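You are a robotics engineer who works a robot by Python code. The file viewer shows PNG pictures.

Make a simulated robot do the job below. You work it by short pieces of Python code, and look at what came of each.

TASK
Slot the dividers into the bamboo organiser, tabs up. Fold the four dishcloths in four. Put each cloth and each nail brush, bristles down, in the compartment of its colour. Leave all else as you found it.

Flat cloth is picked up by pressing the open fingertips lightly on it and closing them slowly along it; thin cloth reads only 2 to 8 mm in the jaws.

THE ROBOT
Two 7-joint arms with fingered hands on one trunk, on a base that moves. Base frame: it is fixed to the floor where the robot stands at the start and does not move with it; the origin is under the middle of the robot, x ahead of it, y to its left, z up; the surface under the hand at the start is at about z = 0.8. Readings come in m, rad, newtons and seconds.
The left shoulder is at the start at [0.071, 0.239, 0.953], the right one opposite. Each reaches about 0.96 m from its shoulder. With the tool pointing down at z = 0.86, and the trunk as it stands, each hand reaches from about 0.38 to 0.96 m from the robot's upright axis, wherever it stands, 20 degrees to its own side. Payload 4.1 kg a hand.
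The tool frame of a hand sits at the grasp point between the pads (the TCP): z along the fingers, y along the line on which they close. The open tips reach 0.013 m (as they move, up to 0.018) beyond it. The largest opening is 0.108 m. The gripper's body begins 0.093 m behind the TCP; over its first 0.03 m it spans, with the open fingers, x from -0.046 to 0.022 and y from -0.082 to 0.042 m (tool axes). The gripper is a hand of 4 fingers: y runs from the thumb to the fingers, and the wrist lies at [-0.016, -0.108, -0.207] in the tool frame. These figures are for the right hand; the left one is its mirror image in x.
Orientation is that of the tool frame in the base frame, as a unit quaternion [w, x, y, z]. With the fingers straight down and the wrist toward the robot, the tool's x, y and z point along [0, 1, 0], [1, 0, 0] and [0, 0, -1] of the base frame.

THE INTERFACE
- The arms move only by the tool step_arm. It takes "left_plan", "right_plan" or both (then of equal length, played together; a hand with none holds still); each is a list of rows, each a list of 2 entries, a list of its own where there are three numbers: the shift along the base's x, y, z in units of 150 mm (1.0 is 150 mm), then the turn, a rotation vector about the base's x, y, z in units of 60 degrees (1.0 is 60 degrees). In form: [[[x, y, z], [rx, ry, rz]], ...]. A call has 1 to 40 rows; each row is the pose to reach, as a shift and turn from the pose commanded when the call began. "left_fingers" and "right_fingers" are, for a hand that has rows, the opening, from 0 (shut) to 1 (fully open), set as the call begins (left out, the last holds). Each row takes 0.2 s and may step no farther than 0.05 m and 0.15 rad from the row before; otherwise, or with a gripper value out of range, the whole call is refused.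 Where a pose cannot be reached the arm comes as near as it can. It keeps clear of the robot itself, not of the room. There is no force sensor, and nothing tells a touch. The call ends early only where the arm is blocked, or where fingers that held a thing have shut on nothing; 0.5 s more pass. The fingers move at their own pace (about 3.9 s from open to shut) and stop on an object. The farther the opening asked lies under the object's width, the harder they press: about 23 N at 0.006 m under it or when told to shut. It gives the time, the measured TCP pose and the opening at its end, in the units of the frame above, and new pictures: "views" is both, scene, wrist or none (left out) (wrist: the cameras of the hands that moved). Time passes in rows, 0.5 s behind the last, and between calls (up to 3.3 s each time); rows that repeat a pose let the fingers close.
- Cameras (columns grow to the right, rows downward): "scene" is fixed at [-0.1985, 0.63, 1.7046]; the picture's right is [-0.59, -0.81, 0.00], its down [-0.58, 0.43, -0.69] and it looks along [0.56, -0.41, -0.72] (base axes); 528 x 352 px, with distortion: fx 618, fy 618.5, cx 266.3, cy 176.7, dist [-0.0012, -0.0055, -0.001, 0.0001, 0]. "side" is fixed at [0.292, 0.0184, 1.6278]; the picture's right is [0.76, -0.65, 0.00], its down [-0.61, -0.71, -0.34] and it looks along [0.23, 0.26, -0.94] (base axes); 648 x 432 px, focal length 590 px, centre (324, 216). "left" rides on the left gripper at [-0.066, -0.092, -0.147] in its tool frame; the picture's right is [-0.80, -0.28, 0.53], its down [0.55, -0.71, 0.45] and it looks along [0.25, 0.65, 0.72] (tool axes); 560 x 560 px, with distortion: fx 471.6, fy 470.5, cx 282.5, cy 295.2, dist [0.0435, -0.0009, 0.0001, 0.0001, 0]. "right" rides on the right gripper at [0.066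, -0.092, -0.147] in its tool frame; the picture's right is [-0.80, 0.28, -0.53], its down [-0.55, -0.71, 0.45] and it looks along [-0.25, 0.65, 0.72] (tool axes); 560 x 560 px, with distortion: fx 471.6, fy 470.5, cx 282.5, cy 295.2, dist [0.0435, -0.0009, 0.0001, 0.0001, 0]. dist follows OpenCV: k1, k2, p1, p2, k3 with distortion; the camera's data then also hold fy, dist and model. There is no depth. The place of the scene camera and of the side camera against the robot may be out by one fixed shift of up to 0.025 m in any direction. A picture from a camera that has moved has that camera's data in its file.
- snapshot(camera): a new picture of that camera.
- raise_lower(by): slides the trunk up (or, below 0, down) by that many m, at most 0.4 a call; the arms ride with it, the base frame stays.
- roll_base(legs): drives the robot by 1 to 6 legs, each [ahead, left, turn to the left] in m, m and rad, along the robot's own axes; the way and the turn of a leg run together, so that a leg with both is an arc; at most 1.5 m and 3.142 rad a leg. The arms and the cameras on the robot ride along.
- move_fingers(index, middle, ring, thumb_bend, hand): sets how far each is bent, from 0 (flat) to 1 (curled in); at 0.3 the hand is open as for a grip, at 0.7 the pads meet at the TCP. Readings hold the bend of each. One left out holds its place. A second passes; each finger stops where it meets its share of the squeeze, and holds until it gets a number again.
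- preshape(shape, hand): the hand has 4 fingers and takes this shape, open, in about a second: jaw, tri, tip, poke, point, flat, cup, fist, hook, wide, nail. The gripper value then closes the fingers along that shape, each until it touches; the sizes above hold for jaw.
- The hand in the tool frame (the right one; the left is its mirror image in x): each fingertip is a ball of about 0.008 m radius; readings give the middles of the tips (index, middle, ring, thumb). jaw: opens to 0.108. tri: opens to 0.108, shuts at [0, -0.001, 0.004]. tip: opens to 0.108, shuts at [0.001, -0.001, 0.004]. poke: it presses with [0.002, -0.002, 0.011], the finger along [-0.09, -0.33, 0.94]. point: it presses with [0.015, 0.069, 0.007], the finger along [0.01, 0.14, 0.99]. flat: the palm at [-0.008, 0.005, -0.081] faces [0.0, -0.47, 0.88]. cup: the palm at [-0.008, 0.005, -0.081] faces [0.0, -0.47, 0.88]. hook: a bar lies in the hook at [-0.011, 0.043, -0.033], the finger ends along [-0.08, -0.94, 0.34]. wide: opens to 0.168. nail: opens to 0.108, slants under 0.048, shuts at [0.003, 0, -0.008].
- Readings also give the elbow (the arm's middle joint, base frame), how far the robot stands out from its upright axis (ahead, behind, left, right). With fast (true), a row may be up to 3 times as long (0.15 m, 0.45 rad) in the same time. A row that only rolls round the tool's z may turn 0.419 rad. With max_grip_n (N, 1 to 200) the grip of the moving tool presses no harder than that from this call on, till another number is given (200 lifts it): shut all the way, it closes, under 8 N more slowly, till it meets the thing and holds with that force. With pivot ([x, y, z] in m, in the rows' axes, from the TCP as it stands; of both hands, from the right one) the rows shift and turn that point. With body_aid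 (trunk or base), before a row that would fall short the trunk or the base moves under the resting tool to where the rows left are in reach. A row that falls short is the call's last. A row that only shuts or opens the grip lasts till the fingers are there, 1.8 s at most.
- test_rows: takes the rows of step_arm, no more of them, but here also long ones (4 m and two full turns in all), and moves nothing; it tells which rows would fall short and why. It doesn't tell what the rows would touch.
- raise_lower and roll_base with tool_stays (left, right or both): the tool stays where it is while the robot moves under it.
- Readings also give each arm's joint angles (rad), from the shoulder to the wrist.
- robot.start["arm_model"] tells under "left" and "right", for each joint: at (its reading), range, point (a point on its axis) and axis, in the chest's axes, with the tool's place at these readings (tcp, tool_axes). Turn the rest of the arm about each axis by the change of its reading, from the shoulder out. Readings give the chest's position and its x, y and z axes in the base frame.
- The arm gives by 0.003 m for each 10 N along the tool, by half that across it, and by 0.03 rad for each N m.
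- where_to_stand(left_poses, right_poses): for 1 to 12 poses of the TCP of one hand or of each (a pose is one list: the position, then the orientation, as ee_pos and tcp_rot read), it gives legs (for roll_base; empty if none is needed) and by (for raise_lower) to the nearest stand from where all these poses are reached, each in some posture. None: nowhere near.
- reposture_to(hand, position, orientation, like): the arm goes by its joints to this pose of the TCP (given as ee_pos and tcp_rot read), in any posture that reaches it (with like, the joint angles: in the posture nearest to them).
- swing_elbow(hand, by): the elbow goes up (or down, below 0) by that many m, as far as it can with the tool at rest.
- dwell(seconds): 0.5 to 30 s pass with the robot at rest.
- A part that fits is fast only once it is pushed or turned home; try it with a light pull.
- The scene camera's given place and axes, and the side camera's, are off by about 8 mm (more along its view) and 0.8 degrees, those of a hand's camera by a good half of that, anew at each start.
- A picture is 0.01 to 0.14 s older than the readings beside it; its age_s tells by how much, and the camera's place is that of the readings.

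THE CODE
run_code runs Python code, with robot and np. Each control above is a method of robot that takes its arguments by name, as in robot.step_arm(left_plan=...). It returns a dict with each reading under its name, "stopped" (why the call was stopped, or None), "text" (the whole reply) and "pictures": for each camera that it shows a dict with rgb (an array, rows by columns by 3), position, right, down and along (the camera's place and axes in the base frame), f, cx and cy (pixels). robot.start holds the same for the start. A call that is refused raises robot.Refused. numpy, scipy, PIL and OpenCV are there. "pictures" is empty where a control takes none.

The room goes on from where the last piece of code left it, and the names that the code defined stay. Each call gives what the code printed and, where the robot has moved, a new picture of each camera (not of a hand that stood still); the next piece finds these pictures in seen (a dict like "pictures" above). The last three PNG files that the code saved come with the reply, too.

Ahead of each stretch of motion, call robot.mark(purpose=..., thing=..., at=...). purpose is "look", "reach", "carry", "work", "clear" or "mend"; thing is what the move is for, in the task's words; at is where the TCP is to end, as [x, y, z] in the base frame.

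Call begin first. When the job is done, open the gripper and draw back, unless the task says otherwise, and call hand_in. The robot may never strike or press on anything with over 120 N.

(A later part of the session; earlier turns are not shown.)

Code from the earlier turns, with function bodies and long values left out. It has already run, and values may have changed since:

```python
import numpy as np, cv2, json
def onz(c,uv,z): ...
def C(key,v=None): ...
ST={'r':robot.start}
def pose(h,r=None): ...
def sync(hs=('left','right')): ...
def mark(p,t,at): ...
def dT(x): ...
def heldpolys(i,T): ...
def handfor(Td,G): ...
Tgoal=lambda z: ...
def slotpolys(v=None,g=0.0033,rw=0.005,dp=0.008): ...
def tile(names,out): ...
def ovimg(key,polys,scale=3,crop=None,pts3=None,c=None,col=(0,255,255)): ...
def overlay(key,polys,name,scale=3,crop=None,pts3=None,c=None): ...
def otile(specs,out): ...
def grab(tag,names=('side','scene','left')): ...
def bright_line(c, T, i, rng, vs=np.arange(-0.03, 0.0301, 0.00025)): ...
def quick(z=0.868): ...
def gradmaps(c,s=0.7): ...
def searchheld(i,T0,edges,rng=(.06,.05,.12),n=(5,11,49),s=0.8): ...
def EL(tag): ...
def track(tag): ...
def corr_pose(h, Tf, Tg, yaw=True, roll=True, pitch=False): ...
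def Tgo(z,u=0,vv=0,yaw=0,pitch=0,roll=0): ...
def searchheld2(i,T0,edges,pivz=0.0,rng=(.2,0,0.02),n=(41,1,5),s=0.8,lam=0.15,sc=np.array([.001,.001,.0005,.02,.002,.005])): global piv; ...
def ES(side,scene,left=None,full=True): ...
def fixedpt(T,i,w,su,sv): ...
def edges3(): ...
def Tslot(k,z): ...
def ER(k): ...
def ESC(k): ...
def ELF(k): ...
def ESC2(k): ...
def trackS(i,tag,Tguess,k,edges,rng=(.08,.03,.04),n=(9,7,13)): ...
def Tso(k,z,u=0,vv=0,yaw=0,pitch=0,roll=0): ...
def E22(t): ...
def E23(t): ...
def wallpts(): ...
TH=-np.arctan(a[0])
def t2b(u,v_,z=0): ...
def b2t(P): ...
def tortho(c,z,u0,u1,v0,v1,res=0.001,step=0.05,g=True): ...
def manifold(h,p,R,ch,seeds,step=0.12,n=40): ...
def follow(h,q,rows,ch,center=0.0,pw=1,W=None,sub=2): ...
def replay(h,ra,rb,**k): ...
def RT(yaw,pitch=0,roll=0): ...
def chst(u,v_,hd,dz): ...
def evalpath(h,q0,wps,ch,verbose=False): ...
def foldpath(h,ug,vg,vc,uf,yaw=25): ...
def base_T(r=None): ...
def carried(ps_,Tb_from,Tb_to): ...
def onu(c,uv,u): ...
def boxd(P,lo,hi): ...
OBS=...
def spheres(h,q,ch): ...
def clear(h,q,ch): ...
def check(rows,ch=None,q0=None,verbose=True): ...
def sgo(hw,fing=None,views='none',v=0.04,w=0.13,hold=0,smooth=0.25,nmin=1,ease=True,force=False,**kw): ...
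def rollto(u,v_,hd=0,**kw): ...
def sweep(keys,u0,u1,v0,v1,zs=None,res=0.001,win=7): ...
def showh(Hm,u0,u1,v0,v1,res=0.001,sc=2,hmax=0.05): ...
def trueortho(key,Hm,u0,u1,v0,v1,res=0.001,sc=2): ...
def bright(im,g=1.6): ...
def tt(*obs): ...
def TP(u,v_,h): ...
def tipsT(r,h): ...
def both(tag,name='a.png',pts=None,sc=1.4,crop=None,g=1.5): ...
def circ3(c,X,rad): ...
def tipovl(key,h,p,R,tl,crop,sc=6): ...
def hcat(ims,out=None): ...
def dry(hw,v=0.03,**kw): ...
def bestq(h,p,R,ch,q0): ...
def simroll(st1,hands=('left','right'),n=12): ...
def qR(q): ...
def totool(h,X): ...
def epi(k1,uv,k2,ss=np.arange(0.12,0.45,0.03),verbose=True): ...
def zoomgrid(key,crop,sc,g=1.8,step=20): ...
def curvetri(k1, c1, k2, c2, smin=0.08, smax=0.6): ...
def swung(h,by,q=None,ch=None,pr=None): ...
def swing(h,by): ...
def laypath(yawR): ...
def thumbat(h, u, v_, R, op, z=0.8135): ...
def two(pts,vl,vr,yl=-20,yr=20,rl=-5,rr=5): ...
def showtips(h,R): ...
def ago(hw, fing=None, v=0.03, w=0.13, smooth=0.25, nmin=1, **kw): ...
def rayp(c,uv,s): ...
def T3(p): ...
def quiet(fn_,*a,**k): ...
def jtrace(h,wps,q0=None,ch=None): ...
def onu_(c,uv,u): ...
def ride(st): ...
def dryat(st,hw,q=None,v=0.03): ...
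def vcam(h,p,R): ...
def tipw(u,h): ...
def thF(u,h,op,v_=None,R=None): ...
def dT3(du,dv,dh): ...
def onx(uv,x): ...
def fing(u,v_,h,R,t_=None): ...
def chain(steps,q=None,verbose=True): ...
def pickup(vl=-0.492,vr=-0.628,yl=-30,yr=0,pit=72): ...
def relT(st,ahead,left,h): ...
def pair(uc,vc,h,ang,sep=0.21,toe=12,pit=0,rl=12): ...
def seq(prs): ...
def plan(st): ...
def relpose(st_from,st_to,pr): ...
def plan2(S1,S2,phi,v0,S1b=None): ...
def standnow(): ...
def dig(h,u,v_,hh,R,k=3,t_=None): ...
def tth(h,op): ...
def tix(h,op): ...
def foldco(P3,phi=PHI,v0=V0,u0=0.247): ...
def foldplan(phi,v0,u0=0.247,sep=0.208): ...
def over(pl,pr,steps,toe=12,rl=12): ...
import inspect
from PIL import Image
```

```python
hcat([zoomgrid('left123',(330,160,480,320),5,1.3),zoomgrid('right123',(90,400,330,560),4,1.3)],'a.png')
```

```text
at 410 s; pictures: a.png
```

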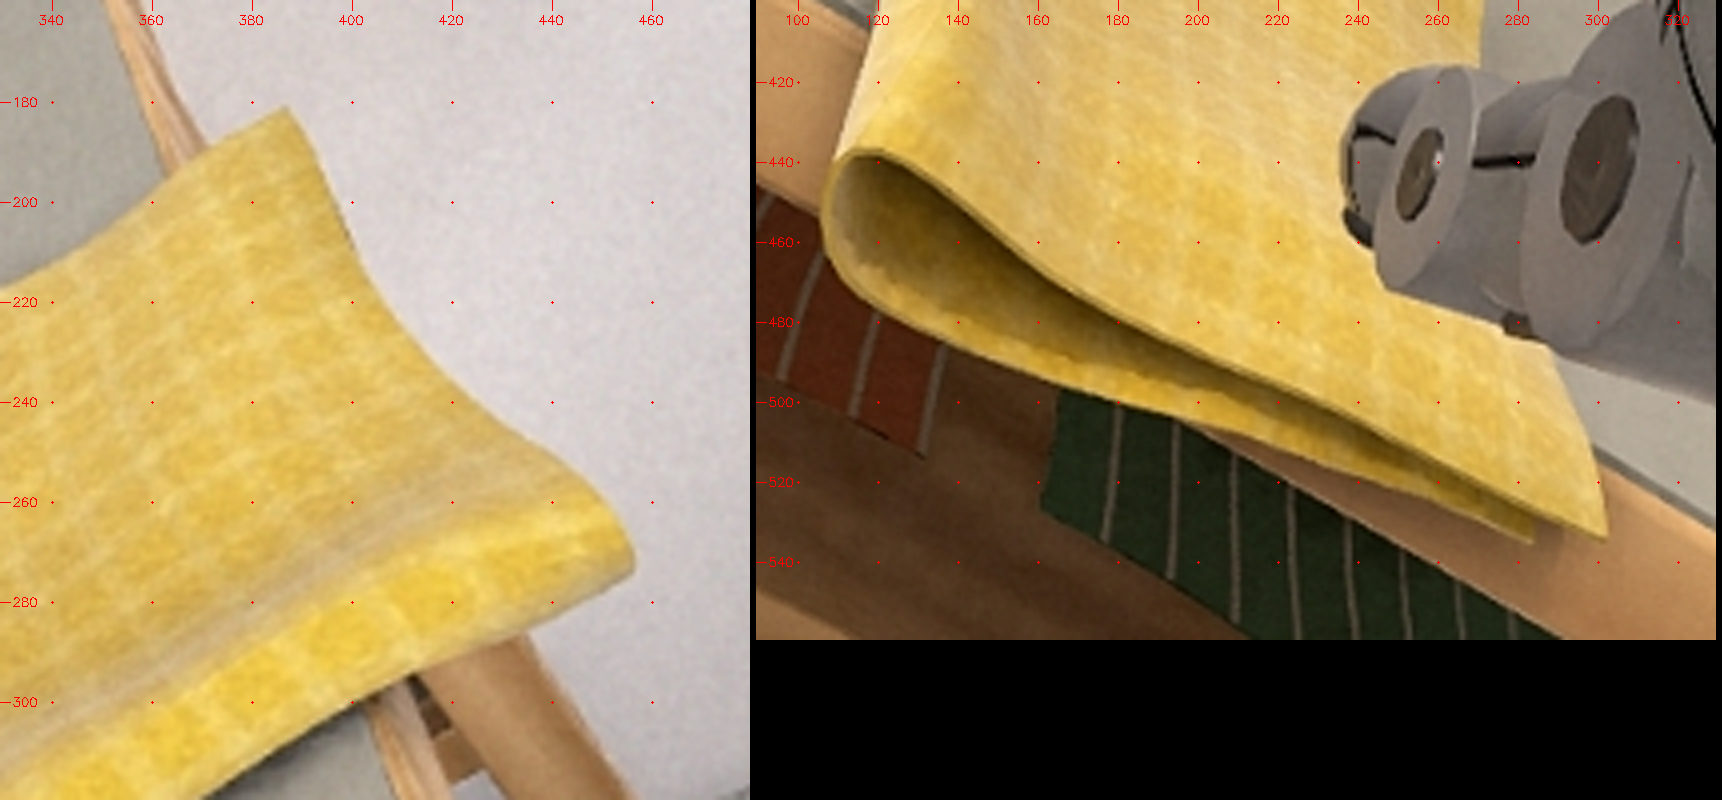

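```python
tt(('left123',(387,181)),('right123',(302,534)))
top_l=[(387,181),(394,195),(401,211),(410,225),(420,237),(432,246),(445,254),(454,264),(456,272)]
X=curvetri('right123',[(302,534),(270,518),(240,503),(200,487),(170,472),(150,457),(130,441),(116,437),(107,450)],'left123',top_l)
for uv in [(283,535),(250,521),(220,510),(190,502),(160,495),(130,482),(112,470)]:
    print(uv,[onu_(C('right123'),uv,u) for u in (0.235,0.245,0.255)])
```

```text
[ 0.2546 -0.5406  0.0011] [array([-0.1, -0.1]), array([-0.2,  0.1])]
(302, 534) [ 0.255 -0.541  0.001] res 0.4 toolL [-0.089  0.201  0.136]
(270, 518) [ 0.254 -0.519  0.   ] res 0.3 toolL [-0.087  0.179  0.133]
(240, 503) [ 0.255 -0.5   -0.002] res 0.3 toolL [-0.084  0.16   0.132]
(200, 487) [ 0.252 -0.475 -0.003] res 0.2 toolL [-0.083  0.135  0.129]
(170, 472) [ 0.247 -0.455 -0.002] res 0.1 toolL [-0.085  0.116  0.124]
(150, 457) [ 0.243 -0.441  0.002] res 0.3 toolL [-0.086  0.102  0.118]
(130, 441) [ 0.24  -0.428  0.006] res 0.4 toolL [-0.088  0.089  0.111]
(116, 437) [ 0.239 -0.421  0.005] res 0.1 toolL [-0.088  0.082  0.111]
(107, 450) [ 0.24  -0.421 -0.004] res 0.5 toolL [-0.087  0.081  0.12 ]
(283, 535) [array([ 0.235 , -0.521 ,  0.0065]), array([ 0.245 , -0.5265,  0.0006]), array([ 0.255 , -0.532 , -0.0053])]
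(250, 521) [array([ 0.235 , -0.5017,  0.004 ]), array([ 0.245 , -0.5063, -0.002 ]), array([ 0.255, -0.511, -0.008])]
(220, 510) [array([ 0.235 , -0.4852,  0.001 ]), array([ 0.245 , -0.489 , -0.0051]), array([ 0.255 , -0.4929, -0.0112])]
(190, 502) [array([ 0.235 , -0.4699, -0.0032]), array([ 0.245 , -0.4731, -0.0095]), array([ 0.255 , -0.4762, -0.0159])]
(160, 495) [array([ 0.235 , -0.4553, -0.0077]), array([ 0.245 , -0.4578, -0.0143]), array([ 0.255 , -0.4602, -0.0208])]
(130, 482) [array([ 0.235 , -0.4392, -0.0094]), array([ 0.245 , -0.4409, -0.0161]), array([ 0.255 , -0.4427, -0.0227])]
(112, 470) [array([ 0.235 , -0.4285, -0.0085]), array([ 0.245 , -0.4298, -0.0151]), array([ 0.255 , -0.431 , -0.0217])]
at 410 s; pictures: none, as the robot has not moved
```

```python
h='right'; yw=7; vF=-0.475
def vv(u): return vF+(u-0.265)*np.tan(np.radians(yw))
hw={h:[dig(h,0.200,vv(0.200),-0.005,RT(yw,54,0),t_=tth(h,0.5)),
       dig(h,0.232,vv(0.232),-0.030,RT(yw,62,0),t_=tth(h,0.5)),
       dig(h,0.2635,vv(0.2635),-0.027,RT(yw,62,0),t_=tth(h,0.5))+(0.015,)]}
ok,q=dry(hw)
print([T3(w[0]) for w in hw[h]])
s1=dig(h,0.288,vv(0.288),0.012,RT(yw,36,0),t_=tix(h,0.12)); s2=dig(h,0.278,vv(0.278),0.0115,RT(yw,36,0),t_=tix(h,0.0))
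print(T3(s1[0]),T3(s2[0]))
dry({h:hw[h]+[s1,s2]})
```

```text
right err 0.0 jm 0.41 {'side': 0.03, 'table': 0.047} qend [ 0.72  0.4  -1.57  1.18 -1.53 -0.96  2.59] elb [-0.15 -0.71  0.99]
arm-arm 0.183 OK
[array([ 0.218, -0.478,  0.026]), array([ 0.245, -0.474,  0.003]), array([ 0.277, -0.47 ,  0.006])]
[ 0.274 -0.474  0.007] [ 0.269 -0.475  0.01 ]
right err 0.0 jm 0.42 {'side': 0.03, 'table': 0.049} qend [ 0.77  0.5  -1.53  1.54 -0.77 -0.71  1.9 ] elb [-0.16 -0.75  1.01]
arm-arm 0.165 OK
at 410 s; pictures: none, as the robot has not moved
```

```python
mark('reach','yellow dishcloth',hw[h][-1][0])
r=sgo(hw,fing={'right':0.5},v=0.025)
grab('124',('left','right'))
print(tipsT(ST['r'],'right')-[0,0,0.799])
hcat([C('left124')['rgb'],C('right124')['rgb']],'a.png')
```

```text
right err 0.0 jm 0.41 {'side': 0.03, 'table': 0.047} qend [ 0.73  0.4  -1.58  1.18 -1.52 -0.97  2.59] elb [-0.15 -0.71  0.99]
arm-arm 0.183 OK
right pos [ 0.386  -0.3862  0.805 ] err mm [-0.6 -1.1  0.1] rot err [ 0.    -0.002  0.001] w 0.0519 bend [0.49, 0.93, 0.95, 0.51] q [0.737, 0.407, -1.599, 1.196, -1.508, -0.981, 2.583] elbow [0.034, -0.729, 0.99]
t 412.4 stopped None
[[ 0.2966 -0.4683  0.0346]
 [ 0.2307 -0.486   0.0258]
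 [ 0.2226 -0.5046  0.0276]
 [ 0.263  -0.4762 -0.0262]]
at 412 s; pictures: scene, right, side, a.png
```

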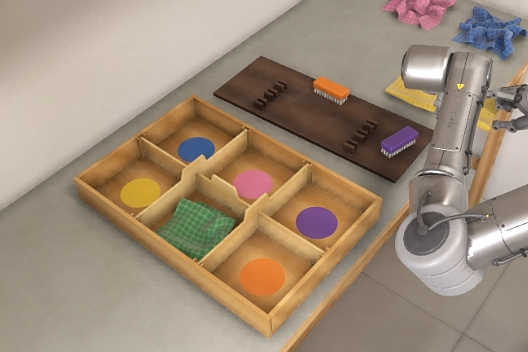

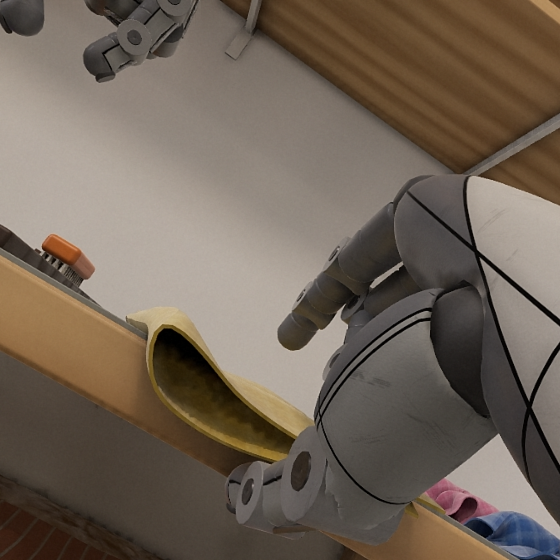

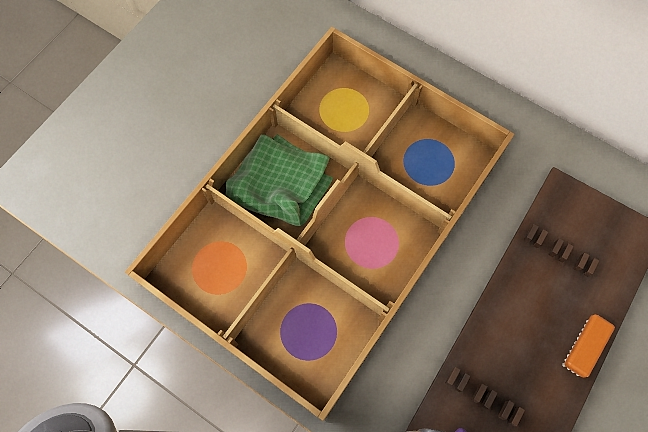

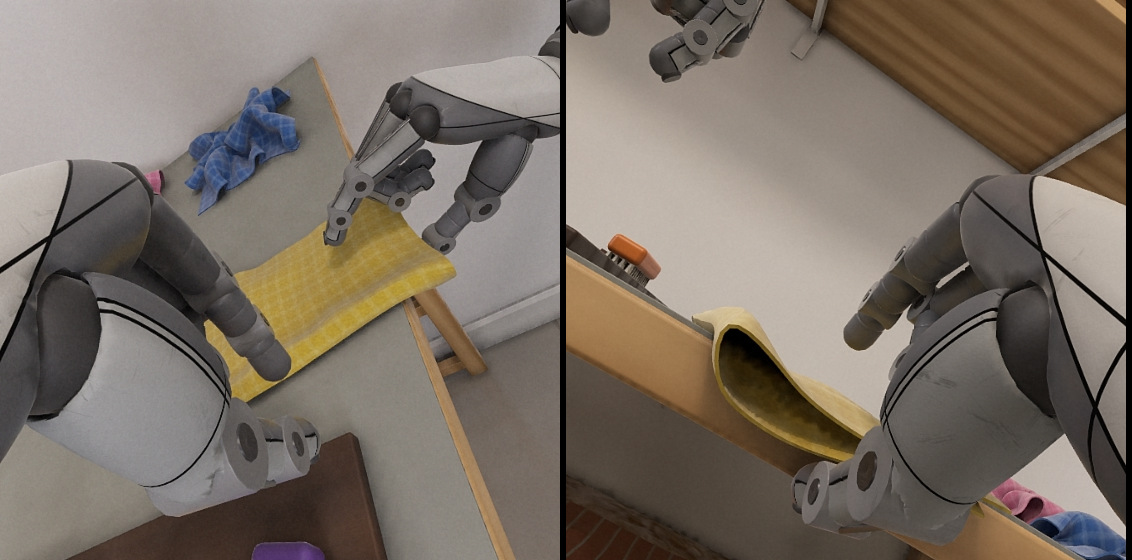

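```python
mark('reach','yellow dishcloth',s2[0])
r=sgo({h:[s1]},fing={h:0.12},nmin=9,max_grip_n=10)
print(tipsT(ST['r'],'right')-[0,0,0.799])
grab('125',('left','right'))
r=sgo({h:[s2]},fing={h:0.0},nmin=4,hold=1)
print(tipsT(ST['r'],'right')-[0,0,0.799])
grab('126',('left','right'))
hcat([np.vstack([C('left125')['rgb'],C('left126')['rgb']]),np.vstack([C('right125')['rgb'],C('right126')['rgb']])],'a.png')
```

```text
right err 0.0 jm 0.43 {'side': 0.057, 'table': 0.047} qend [ 0.8   0.49 -1.57  1.51 -0.77 -0.72  1.94] elb [-0.15 -0.75  1.02]
arm-arm 0.164 OK
right pos [ 0.3833 -0.3898  0.8059] err mm [-1.6 -0.5 -0.1] rot err [0.    0.003 0.001] w 0.0137 bend [0.64, 0.93, 0.95, 0.65] q [0.817, 0.506, -1.593, 1.529, -0.771, -0.738, 1.965] elbow [0.048, -0.762, 1.025]
t 414.7 stopped None
[[ 0.2858 -0.4715  0.0122]
 [ 0.2407 -0.4872  0.0452]
 [ 0.2344 -0.5057  0.0509]
 [ 0.2617 -0.4751 -0.004 ]]
right err 0.0 jm 0.9 {'side': 0.052, 'table': 0.054} qend [ 0.81  0.51 -1.59  1.54 -0.76 -0.74  1.95] elb [-0.15 -0.75  1.02]
arm-arm 0.164 OK
right pos [ 0.3793 -0.392   0.8089] err mm [-1.  -0.9 -0.4] rot err [0.001 0.    0.001] w 0.0 bend [0.66, 0.99, 1.0, 0.7] q [0.813, 0.517, -1.592, 1.55, -0.77, -0.747, 1.955] elbow [0.046, -0.766, 1.025]
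t 417.1 stopped None
[[ 0.2762 -0.4723  0.0095]
 [ 0.2317 -0.4889  0.0566]
 [ 0.2268 -0.507   0.0616]
 [ 0.2628 -0.475   0.001 ]]
at 417 s; pictures: scene, right, side, a.png
```

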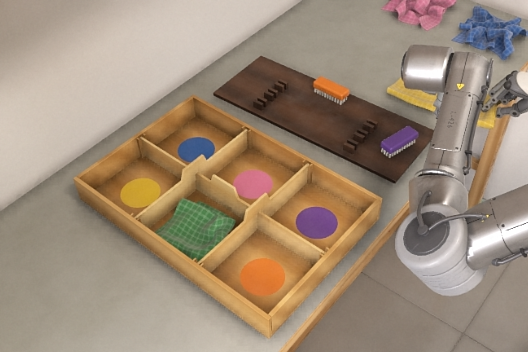

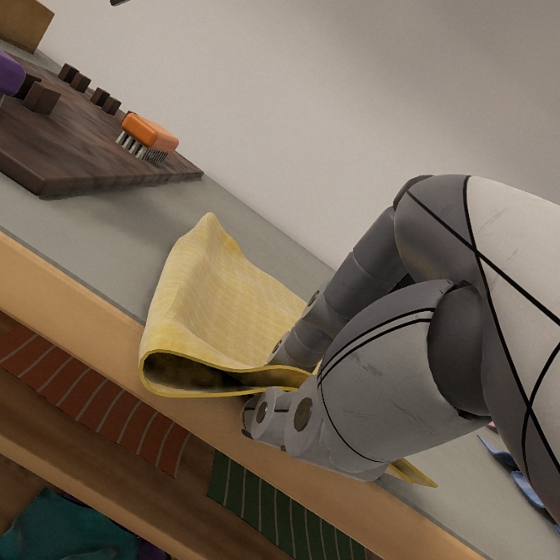

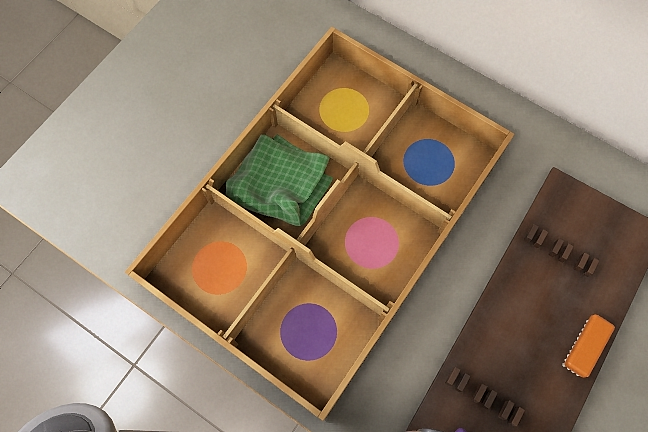

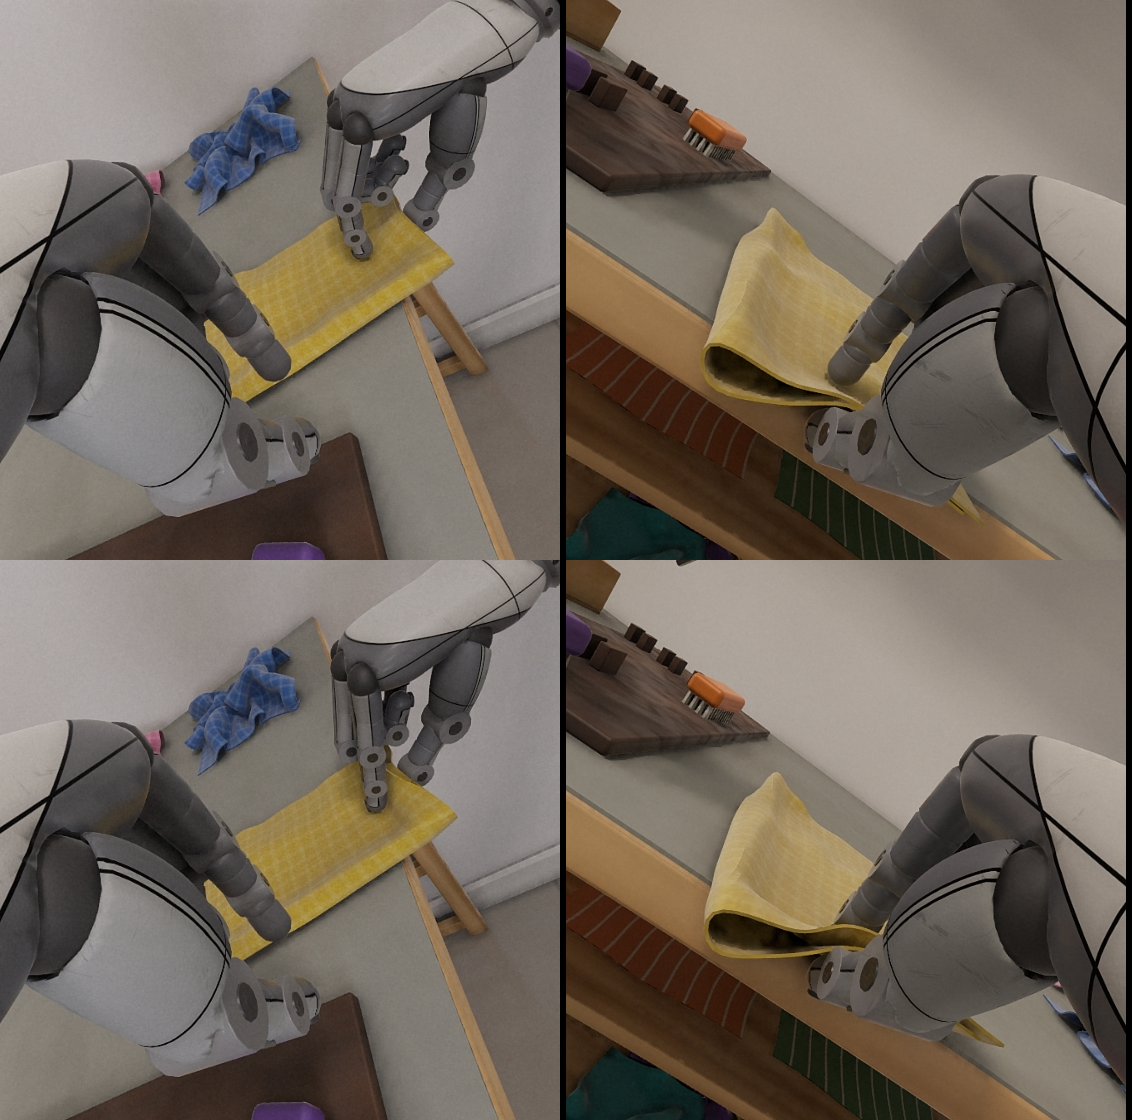

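```python
print(np.degrees(TH), robot.start['stands out'])
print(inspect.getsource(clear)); print(OBS if not callable(OBS) else '')
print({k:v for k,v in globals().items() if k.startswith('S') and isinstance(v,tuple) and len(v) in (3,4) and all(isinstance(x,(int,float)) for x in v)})
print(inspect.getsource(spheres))
```

```text
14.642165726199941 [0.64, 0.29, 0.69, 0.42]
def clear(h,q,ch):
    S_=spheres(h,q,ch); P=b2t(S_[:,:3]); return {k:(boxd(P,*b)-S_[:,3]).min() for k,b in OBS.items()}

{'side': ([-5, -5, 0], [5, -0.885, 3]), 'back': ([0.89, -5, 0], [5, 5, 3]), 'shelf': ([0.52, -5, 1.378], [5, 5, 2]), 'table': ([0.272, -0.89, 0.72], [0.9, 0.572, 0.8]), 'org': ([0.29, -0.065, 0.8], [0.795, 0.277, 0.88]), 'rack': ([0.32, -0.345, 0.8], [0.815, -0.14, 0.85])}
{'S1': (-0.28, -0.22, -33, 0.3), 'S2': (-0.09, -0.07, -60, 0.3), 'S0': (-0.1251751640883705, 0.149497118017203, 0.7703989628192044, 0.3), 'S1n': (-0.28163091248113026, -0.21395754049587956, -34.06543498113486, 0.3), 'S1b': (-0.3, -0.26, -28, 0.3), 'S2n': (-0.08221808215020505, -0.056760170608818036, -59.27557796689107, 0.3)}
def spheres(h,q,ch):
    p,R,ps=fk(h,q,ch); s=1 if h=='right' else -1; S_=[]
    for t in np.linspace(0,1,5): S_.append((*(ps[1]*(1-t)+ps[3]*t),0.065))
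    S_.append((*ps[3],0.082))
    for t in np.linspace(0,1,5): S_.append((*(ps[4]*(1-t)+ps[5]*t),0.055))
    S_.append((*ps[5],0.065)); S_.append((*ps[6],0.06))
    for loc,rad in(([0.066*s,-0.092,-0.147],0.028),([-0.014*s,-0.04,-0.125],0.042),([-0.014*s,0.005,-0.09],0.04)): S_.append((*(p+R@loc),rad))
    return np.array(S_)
at 417 s; pictures: none, as the robot has not moved
```

```python
S1bn=standnow()
lift={'right':[(TP(0.278,-0.474,0.06),RT(7,38,0)),(TP(0.31,-0.47,0.16),RT(5,34,0)),(TP(0.36,-0.475,0.255),RT(-3,30,0)),(TP(0.39,-0.49,0.335),RT(-10,28,0))],
      'left':[(TP(0.315,-0.295,0.11),RT(-84,11,0)),(TP(0.33,-0.26,0.13),RT(-90,14,0)),(TP(0.35,-0.23,0.16),RT(-98,17,0)),(TP(0.37,-0.225,0.17),RT(-104,18,0))]}
du=0.16
def sfold(du,vc,yaw=0,left=None):
    pts=[(0.606,0.262,28),(0.595,0.241,24),(0.567,0.222,18),(0.54,0.19,10),(0.517,0.152,0),(0.525,0.125,-12),(0.552,0.095,-25),(0.57,0.068,-30),(0.574,0.05,-30)]
    return [(TP(u+du,vc,hh),RT(yaw,p,0)) for u,hh,p in pts]
for S3 in [(-0.05,0.20,-5,0.3),(-0.04,0.28,-12,0.3),(-0.06,0.12,0,0.3)]:
    print('=====',S3)
    pr_=relpose(S1bn,S3,lift['right'][-1]); pl_=relpose(S1bn,S3,lift['left'][-1]); print(T3(pr_[0]),T3(pl_[0]))
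    ok,q=chain([(S1bn,lift),(S3,{'right':[(TP(0.75,0.183,0.33),RT(0,28,0)),(TP(0.766,0.183,0.265),RT(0,28,0))],'left':[(TP(0.70,0.42,0.17),RT(-85,8,0)),(TP(0.76,0.38,0.17),RT(-88,3,0))]}),(S3,{'right':sfold(0.16,0.183)})])
```

```text
===== (-0.05, 0.2, -5, 0.3)
[0.675 0.259 0.334] [0.553 0.495 0.169]
(-0.3003235469555684, -0.2613722577934133, -27.99208235274812, 0.30080000000000007) right err 0.0 jm 0.68 {'side': 0.033, 'table': 0.071} qend [ 1.48  0.51 -1.43  1.76  0.36 -1.19  1.57] elb [-0.02 -0.73  1.26]
     left err 0.0 jm 0.4 {} qend [ 0.38  1.04 -0.16  1.74  1.91 -1.29 -0.96] elb [0.15 0.13 1.09]
     arm-arm 0.164 OK
(-0.05, 0.2, -5, 0.3) right err 0.0 jm 0.77 {'shelf': 0.05} qend [ 1.39  0.46 -1.48  1.44  0.28 -1.11  1.63] elb [ 0.39 -0.12  1.22]
     left err 0.0 jm 0.52 {'back': 0.053} qend [ 1.22  0.54 -0.58  0.59  1.6  -1.49 -1.3 ] elb [0.43 0.5  1.19]
     arm-arm 0.153 OK
(-0.05, 0.2, -5, 0.3) right err 0.0693 jm 0.0 {'table': 0.077, 'org': -0.003} qend [ 1.41 -0.19 -1.47  0.03  1.62 -1.21  0.4 ] elb [0.35 0.12 1.16]
     arm-arm 0.097 NOT OK
===== (-0.04, 0.28, -12, 0.3)
[0.687 0.25  0.334] [0.594 0.5   0.169]
(-0.3003235469555684, -0.2613722577934133, -27.99208235274812, 0.30080000000000007) right err 0.0 jm 0.68 {'side': 0.033, 'table': 0.071} qend [ 1.48  0.51 -1.43  1.76  0.36 -1.19  1.57] elb [-0.02 -0.73  1.26]
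     left err 0.0 jm 0.4 {} qend [ 0.38  1.04 -0.16  1.74  1.91 -1.29 -0.96] elb [0.15 0.13 1.09]
     arm-arm 0.164 OK
(-0.04, 0.28, -12, 0.3) right err 0.0 jm 0.77 {'shelf': 0.049} qend [ 1.39  0.47 -1.47  1.44  0.28 -1.    1.58] elb [ 0.36 -0.09  1.22]
     left err 0.0 jm 0.6 {'back': 0.053} qend [ 1.02  0.7  -0.55  1.07  1.59 -1.4  -0.98] elb [0.44 0.6  1.15]
     arm-arm 0.153 OK
(-0.04, 0.28, -12, 0.3) right err 0.0726 jm 0.0 {'table': 0.076, 'org': -0.004} qend [ 1.41 -0.21 -1.46  0.03  1.62 -1.2   0.3 ] elb [0.35 0.16 1.16]
     arm-arm 0.097 NOT OK
===== (-0.06, 0.12, 0, 0.3)
[0.657 0.242 0.334] [0.515 0.467 0.169]
(-0.3003235469555684, -0.2613722577934133, -27.99208235274812, 0.30080000000000007) right err 0.0 jm 0.68 {'side': 0.033, 'table': 0.071} qend [ 1.48  0.51 -1.43  1.76  0.36 -1.19  1.57] elb [-0.02 -0.73  1.26]
     left err 0.0 jm 0.4 {} qend [ 0.38  1.04 -0.16  1.74  1.91 -1.29 -0.96] elb [0.15 0.13 1.09]
     arm-arm 0.164 OK
(-0.06, 0.12, 0, 0.3) right err 0.0 jm 0.75 {'shelf': 0.05} qend [ 1.42  0.39 -1.49  1.34  0.31 -1.16  1.66] elb [ 0.41 -0.13  1.22]
     left err 0.046 jm 0.0 {'back': 0.096, 'shelf': 0.075} qend [ 1.45  0.4  -0.58  0.03  1.56 -1.57 -1.67] elb [0.41 0.38 1.26]
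     arm-arm 0.121 NOT OK
(-0.06, 0.12, 0, 0.3) right err 0.0755 jm 0.44 {'table': 0.079, 'org': -0.001} qend [ 1.39  0.06 -1.54  0.58  1.55 -1.19  0.81] elb [ 0.39 -0.01  1.17]
     arm-arm 0.069 NOT OK
at 417 s; pictures: none, as the robot has not moved
```

```python
def rfold(uc,vc,yaw=0,o=0.0):
    pts=[(-0.05,0.25,20),(-0.042,0.232,16),(-0.02,0.21,10),(0.005,0.18,6),(0.027,0.145,6),(0.02,0.12,14),(-0.008,0.092,25),(-0.026,0.066,30),(-0.03,0.05,30)]
    return [(TP(uc+u+o,vc,hh),RT(yaw,p,0)) for u,hh,p in pts]
S3=(-0.07,0.17,-7,0.3)
pre=(TP(0.65,0.183,0.335),RT(0,24,0)); e=relpose(S3,S1bn,pre); print(T3(e[0]))
lift={'right':[(TP(0.278,-0.474,0.06),RT(7,38,0)),(TP(0.31,-0.475,0.16),RT(3,34,0)),(TP(0.36,-0.49,0.255),RT(-8,28,0)),e],
      'left':[(TP(0.315,-0.295,0.11),RT(-84,11,0)),(TP(0.34,-0.27,0.13),RT(-90,14,0)),(TP(0.38,-0.26,0.16),RT(-98,15,0)),(TP(0.43,-0.27,0.175),RT(-106,14,0))]}
print(T3(relpose(S1bn,S3,lift['left'][-1])[0]))
ok,q=chain([(S1bn,lift),(S3,{'right':[(TP(0.652,0.183,0.265),RT(0,22,0))],'left':[(TP(0.68,0.38,0.17),RT(-86,3,0))]}),(S3,{'right':rfold(0.704,0.183)})])
```

```text
[ 0.377 -0.507  0.336]
[0.615 0.424 0.174]
(-0.3003235469555684, -0.2613722577934133, -27.99208235274812, 0.30080000000000007) right err 0.0 jm 0.59 {'side': 0.034, 'table': 0.072} qend [ 1.48  0.47 -1.37  1.76  0.45 -1.42  1.6 ] elb [-0.01 -0.72  1.26]
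     left err 0.0 jm 0.4 {} qend [ 0.65  0.94 -0.31  1.49  1.83 -1.39 -0.99] elb [0.2  0.06 1.11]
     arm-arm 0.163 OK
(-0.07, 0.17, -7, 0.3) right err 0.0 jm 0.6 {'shelf': 0.055} qend [ 1.4   0.43 -1.44  1.7   0.38 -1.36  1.64] elb [ 0.36 -0.15  1.22]
     left err 0.0 jm 0.56 {} qend [ 0.91  0.81 -0.5   1.25  1.64 -1.45 -0.98] elb [0.36 0.58 1.13]
     arm-arm 0.161 OK
(-0.07, 0.17, -7, 0.3) right err 0.0 jm 0.63 {'table': 0.089, 'org': 0.009} qend [ 1.09  0.24 -1.63  1.23 -0.15 -1.08  1.91] elb [ 0.32 -0.11  1.08]
     arm-arm 0.086 NOT OK
at 417 s; pictures: none, as the robot has not moved
```

```python
mark('carry','yellow dishcloth',e[0])
r=sgo(lift,v=0.03)
grab('127',('left','right'))
hcat([C('left127')['rgb'],C('right127')['rgb']],'a.png')
```

```text
right err 0.0 jm 0.57 {'side': 0.031, 'table': 0.065} qend [ 1.47  0.47 -1.36  1.77  0.44 -1.44  1.6 ] elb [-0.01 -0.73  1.25]
left err 0.0 jm 0.41 {} qend [ 0.64  0.95 -0.3   1.5   1.83 -1.39 -0.99] elb [0.2  0.06 1.1 ]
arm-arm 0.163 OK
right pos [ 0.4914 -0.3965  1.1346] err mm [-1.1 -1.  -0.2] rot err [ 0.003 -0.001  0.003] w 0.0 bend [0.69, 1.0, 1.0, 0.7] q [1.478, 0.482, -1.36, 1.796, 0.44, -1.442, 1.607] elbow [0.173, -0.709, 1.257]
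left pos [ 0.4838 -0.1537  0.9745] err mm [-0.5 -1.2  0.5] rot err [ 0.002 -0.003 -0.004] w 0.0175 bend [0.62, 0.93, 0.95, 0.64] q [0.63, 0.953, -0.29, 1.532, 1.82, -1.391, -0.976] elbow [0.178, 0.114, 1.103]
t 421.1 stopped None
at 421 s; pictures: scene, right, left, side, a.png
```

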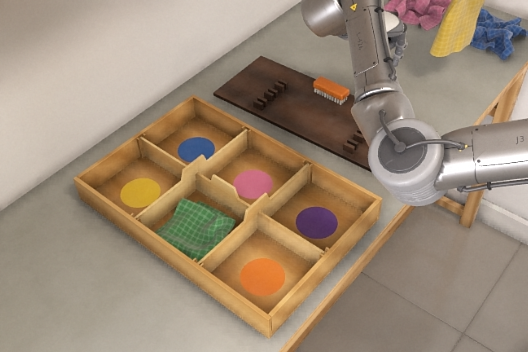

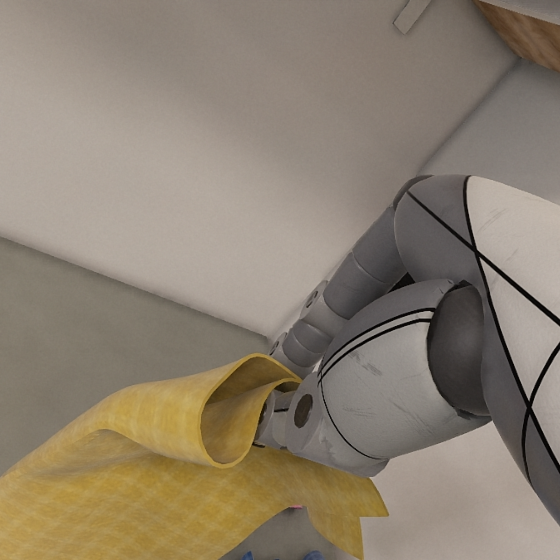

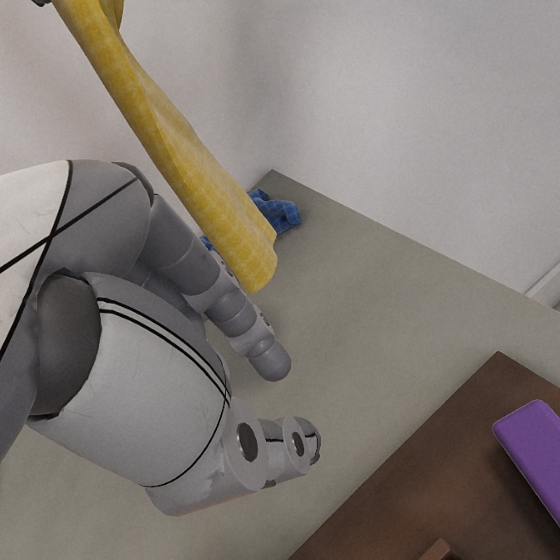

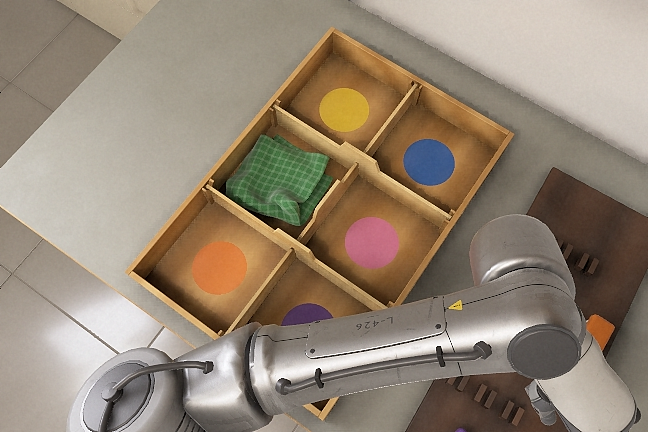

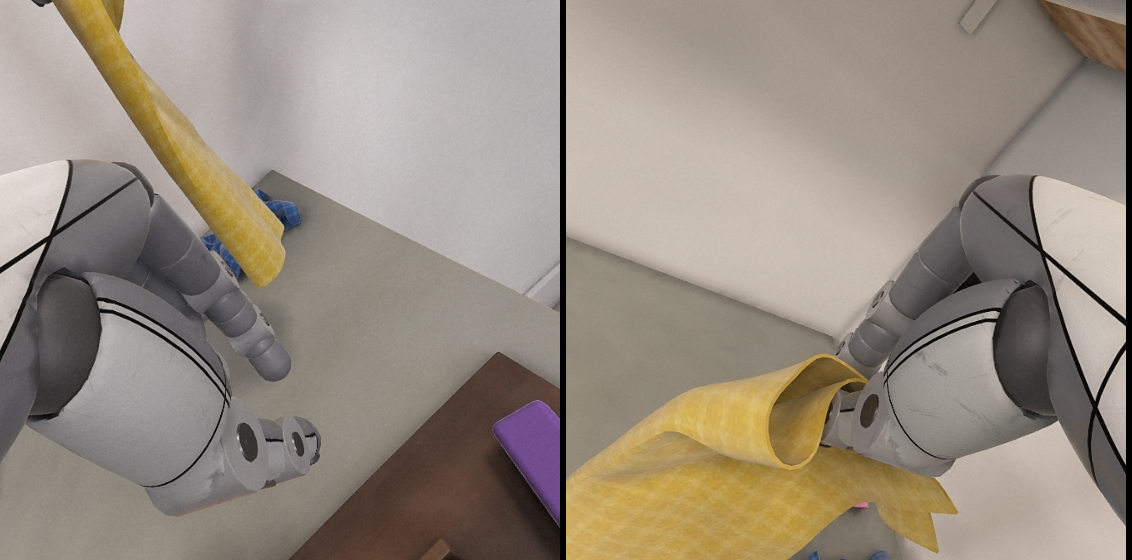

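```python
mark('carry','yellow dishcloth',pre[0])
r=rollto(*S3[:3]); sync()
grab('128',('left','right','side','scene'))
hcat([C('left128')['rgb'],C('right128')['rgb']],'a.png')
```

```text
base [-0.0697  0.1713  0.    ] -7.652080625603898 None [0.74, 0.29, 0.6, 0.33] L [0.6163 0.4125 0.9743] R [0.6475 0.1719 1.1343]
at 426 s; pictures: scene, right, left, side, a.png
```

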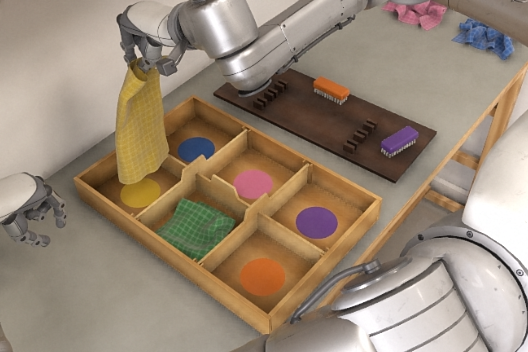

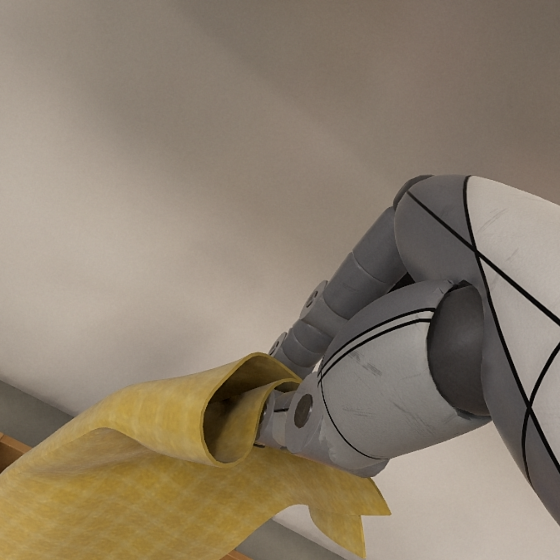

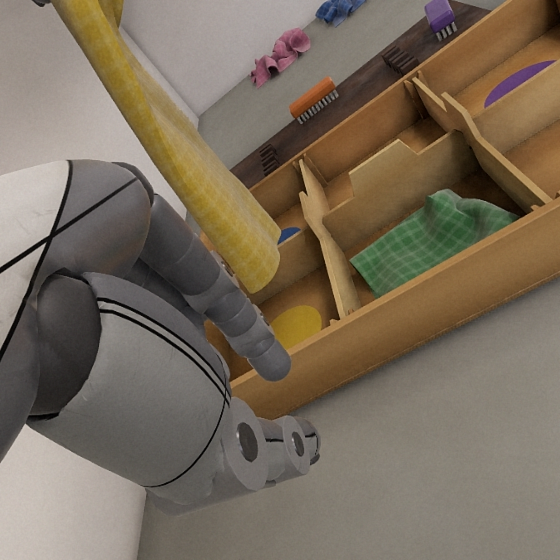

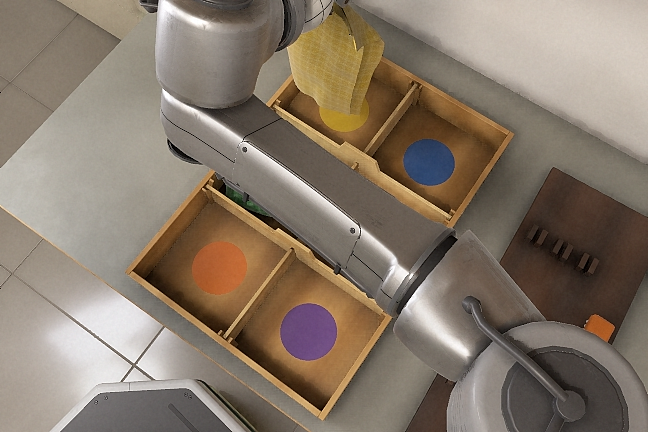

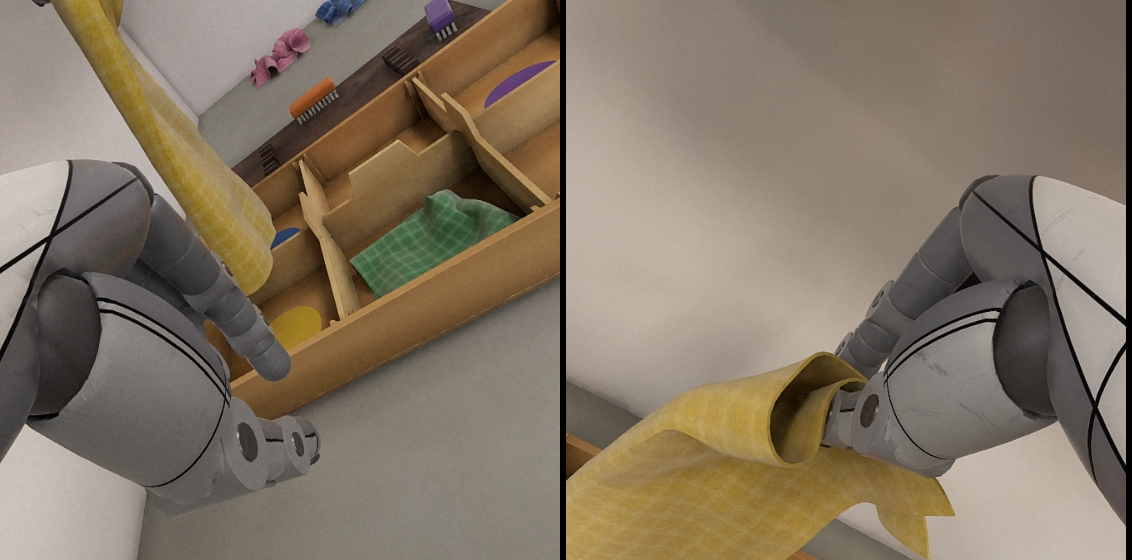

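```python
grab('129',('left','side','scene'))
hcat([zoomgrid('left129',(170,150,330,330),4,1.5),zoomgrid('side129',(270,0,400,140),5,1.4),zoomgrid('scene129',(95,40,195,210),4,1.4)],'a.png')
```

```text
at 427 s; pictures: a.png
```

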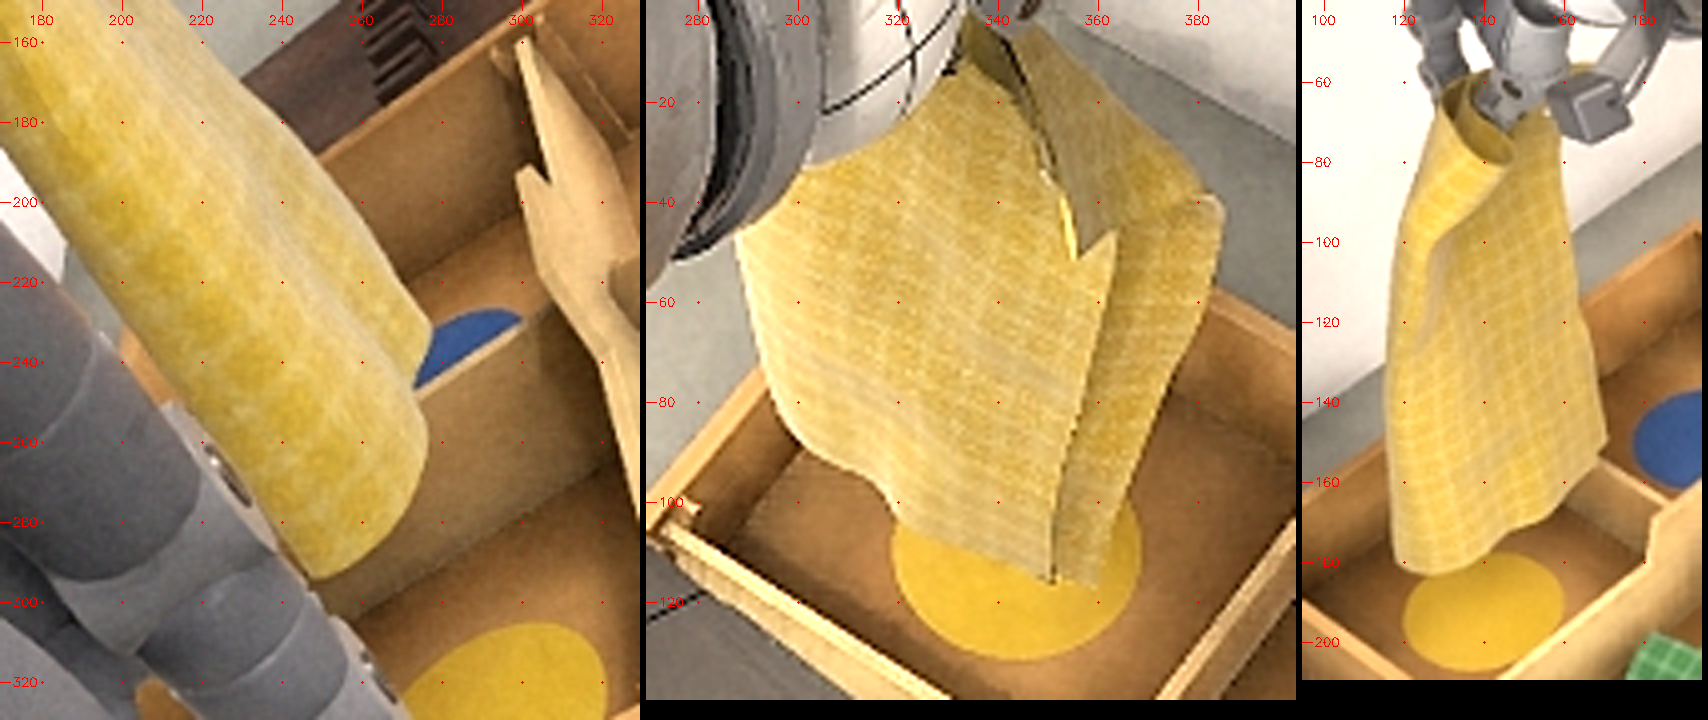

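```python
print(T3(pose('right')[0]))
tt(('left129',(277,231)),('side129',(351,116)),('scene129',(170.5,149)))
tt(('side129',(351,116)),('scene129',(170.5,149)))
hs=[(351,116),(335,109),(321,104),(315,96),(305,91),(297,83),(294,76)]
hsc=[(170.5,149),(165,157),(159,166),(150,171),(143,174),(135,180),(127,183),(119,180),(117,175)]
X=curvetri('side129',hs,'scene129',hsc,0.5,1.0)
for uv in [(360,117)]: print(b2t(onz(C('side129'),np.array(uv,float),0.799+0.105)))
```

```text
[0.647 0.172 0.335]
[0.6542 0.1356 0.0997] [array([-8.9, -8.7]), array([3.3, 1.9]), array([-2. ,  7.1])]
[0.6436 0.1351 0.1234] [array([ 0.2, -0.8]), array([0.5, 0.3])]
(351, 116) [0.643 0.135 0.123] res 1.2 toolL [0.006 0.258 0.118]
(335, 109) [0.652 0.167 0.097] res 0.0 toolL [0.018 0.221 0.135]
(321, 104) [0.639 0.182 0.114] res 0.1 toolL [0.006 0.21  0.115]
(315, 96) [0.647 0.198 0.11 ] res 0.1 toolL [0.015 0.194 0.115]
(305, 91) [0.641 0.211 0.119] res 0.0 toolL [0.01  0.183 0.103]
(297, 83) [0.648 0.23  0.113] res 0.1 toolL [0.019 0.164 0.104]
(294, 76) [0.655 0.24  0.114] res 0.1 toolL [0.026 0.155 0.102]
[0.6573 0.1284 0.904 ]
at 427 s; pictures: none, as the robot has not moved
```

```python
hcat([zoomgrid('left126',(330,110,490,270),5,1.5),zoomgrid('right126',(220,330,380,490),5,1.5)],'a.png')
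```

```text
at 427 s; pictures: a.png
```

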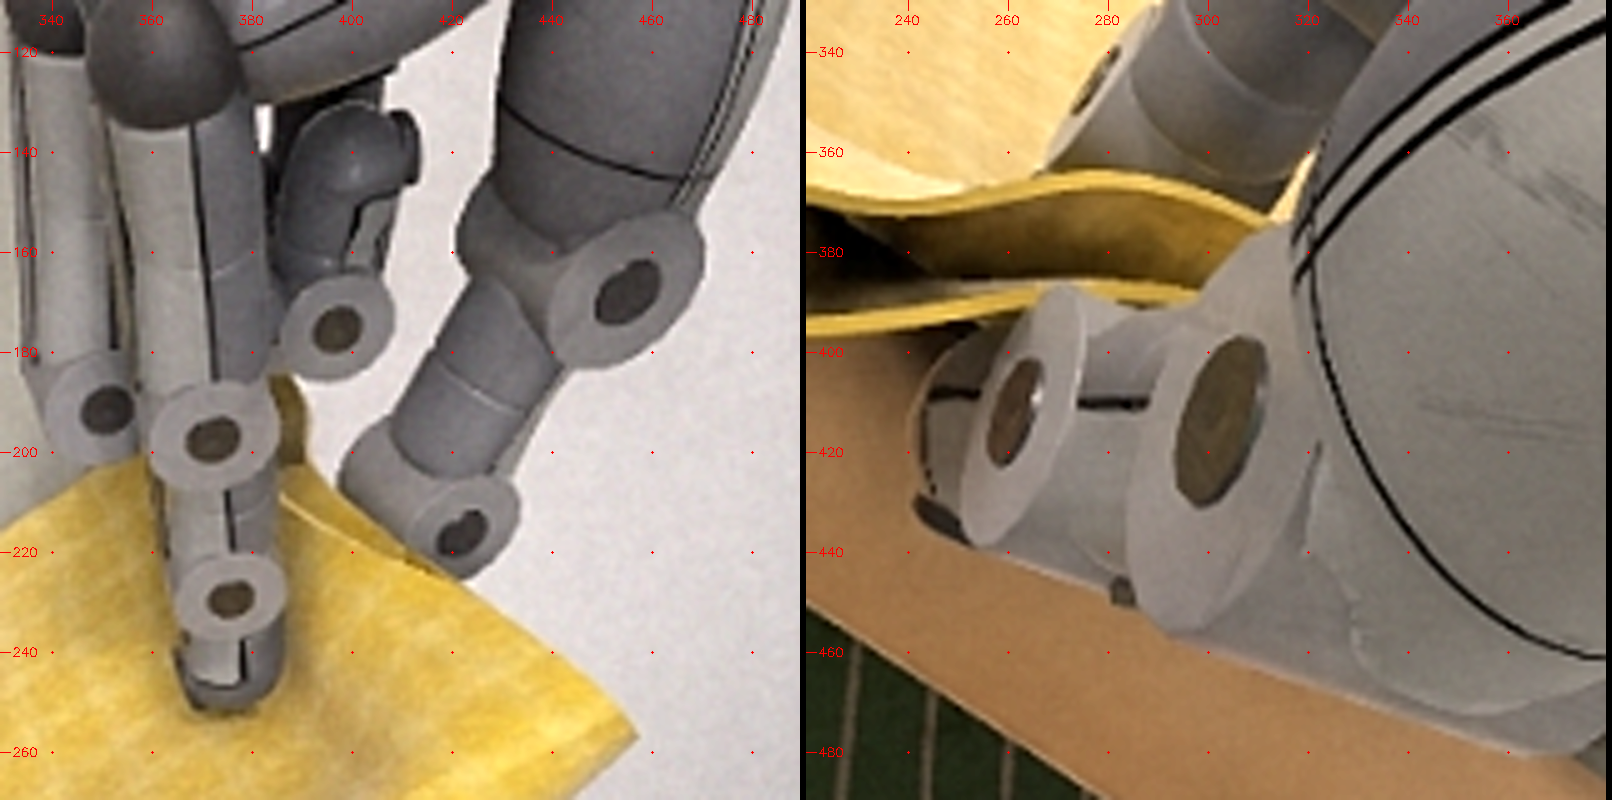

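```python
def toT(Y,pr): return pr[1].T@(TP(*Y)-pr[0])
A=tt(('left126',(455,168)),('right126',(302.5,414))); B=tt(('left126',(422,216.5)),('right126',(261.5,412)))
mcp,ip=toT(A,s2),toT(B,s2); print(mcp,ip)
for pit in (20,30,38):
    R=RT(0,pit,0); print(pit,[np.round(dT3(R@x),3) for x in (ip,mcp)])
```

```text
[ 0.2105 -0.4676  0.0331] [array([0.2, 0.2]), array([ 0.6, -0.2])]
[ 0.2415 -0.4668  0.0124] [array([0.1, 0.1]), array([ 0.3, -0.1])]
[ 0.014  -0.0329 -0.0521] [ 0.011  -0.0201 -0.0172]
Traceback (most recent call last):
  File "code251", line 5, in <module>
    R=RT(0,pit,0); print(pit,[np.round(dT3(R@x),3) for x in (ip,mcp)])
                                       ~~~^^^^^
TypeError: dT3() missing 2 required positional arguments: 'dv' and 'dh'
at 427 s; pictures: none, as the robot has not moved
```

```python
vc=0.171
hw={'right':[(TP(0.654,vc,0.30),RT(1,22,0)),(TP(0.653,vc,0.243),RT(1,18,0))],'left':[(TP(0.66,0.395,0.17),RT(-86,8,0)),(TP(0.70,0.375,0.17),RT(-86,2,0))]}
mark('carry','yellow dishcloth',hw['right'][-1][0])
r=sgo(hw,v=0.02)
grab('130',('left','side','scene'))
hcat([zoomgrid('left130',(170,60,480,370),2.5,1.5),zoomgrid('side130',(260,0,420,160),4,1.4),zoomgrid('scene130',(70,60,220,240),4,1.4)],'a.png')
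```

```text
right err 0.0 jm 0.58 {'shelf': 0.051} qend [ 1.38  0.44 -1.43  1.69  0.43 -1.32  1.6 ] elb [ 0.36 -0.16  1.21]
left err 0.0 jm 0.54 {} qend [ 0.95  0.79 -0.51  1.16  1.62 -1.46 -1.01] elb [0.37 0.56 1.14]
arm-arm 0.163 OK
right pos [0.5884 0.3306 1.0418] err mm [-0.2  0.1 -0.2] rot err [ 0.002 -0.001  0.003] w 0.0 bend [0.69, 0.99, 1.0, 0.7] q [1.37, 0.44, -1.414, 1.702, 0.415, -1.328, 1.59] elbow [0.388, -0.072, 1.209]
left pos [0.5825 0.5386 0.9691] err mm [ 0.  -1.2  0.1] rot err [-0.002 -0.007  0.002] w 0.0175 bend [0.62, 0.93, 0.95, 0.64] q [0.934, 0.789, -0.49, 1.203, 1.607, -1.464, -0.991] elbow [0.213, 0.639, 1.137]
t 429.4 stopped None
at 430 s; pictures: scene, right, left, side, a.png
```

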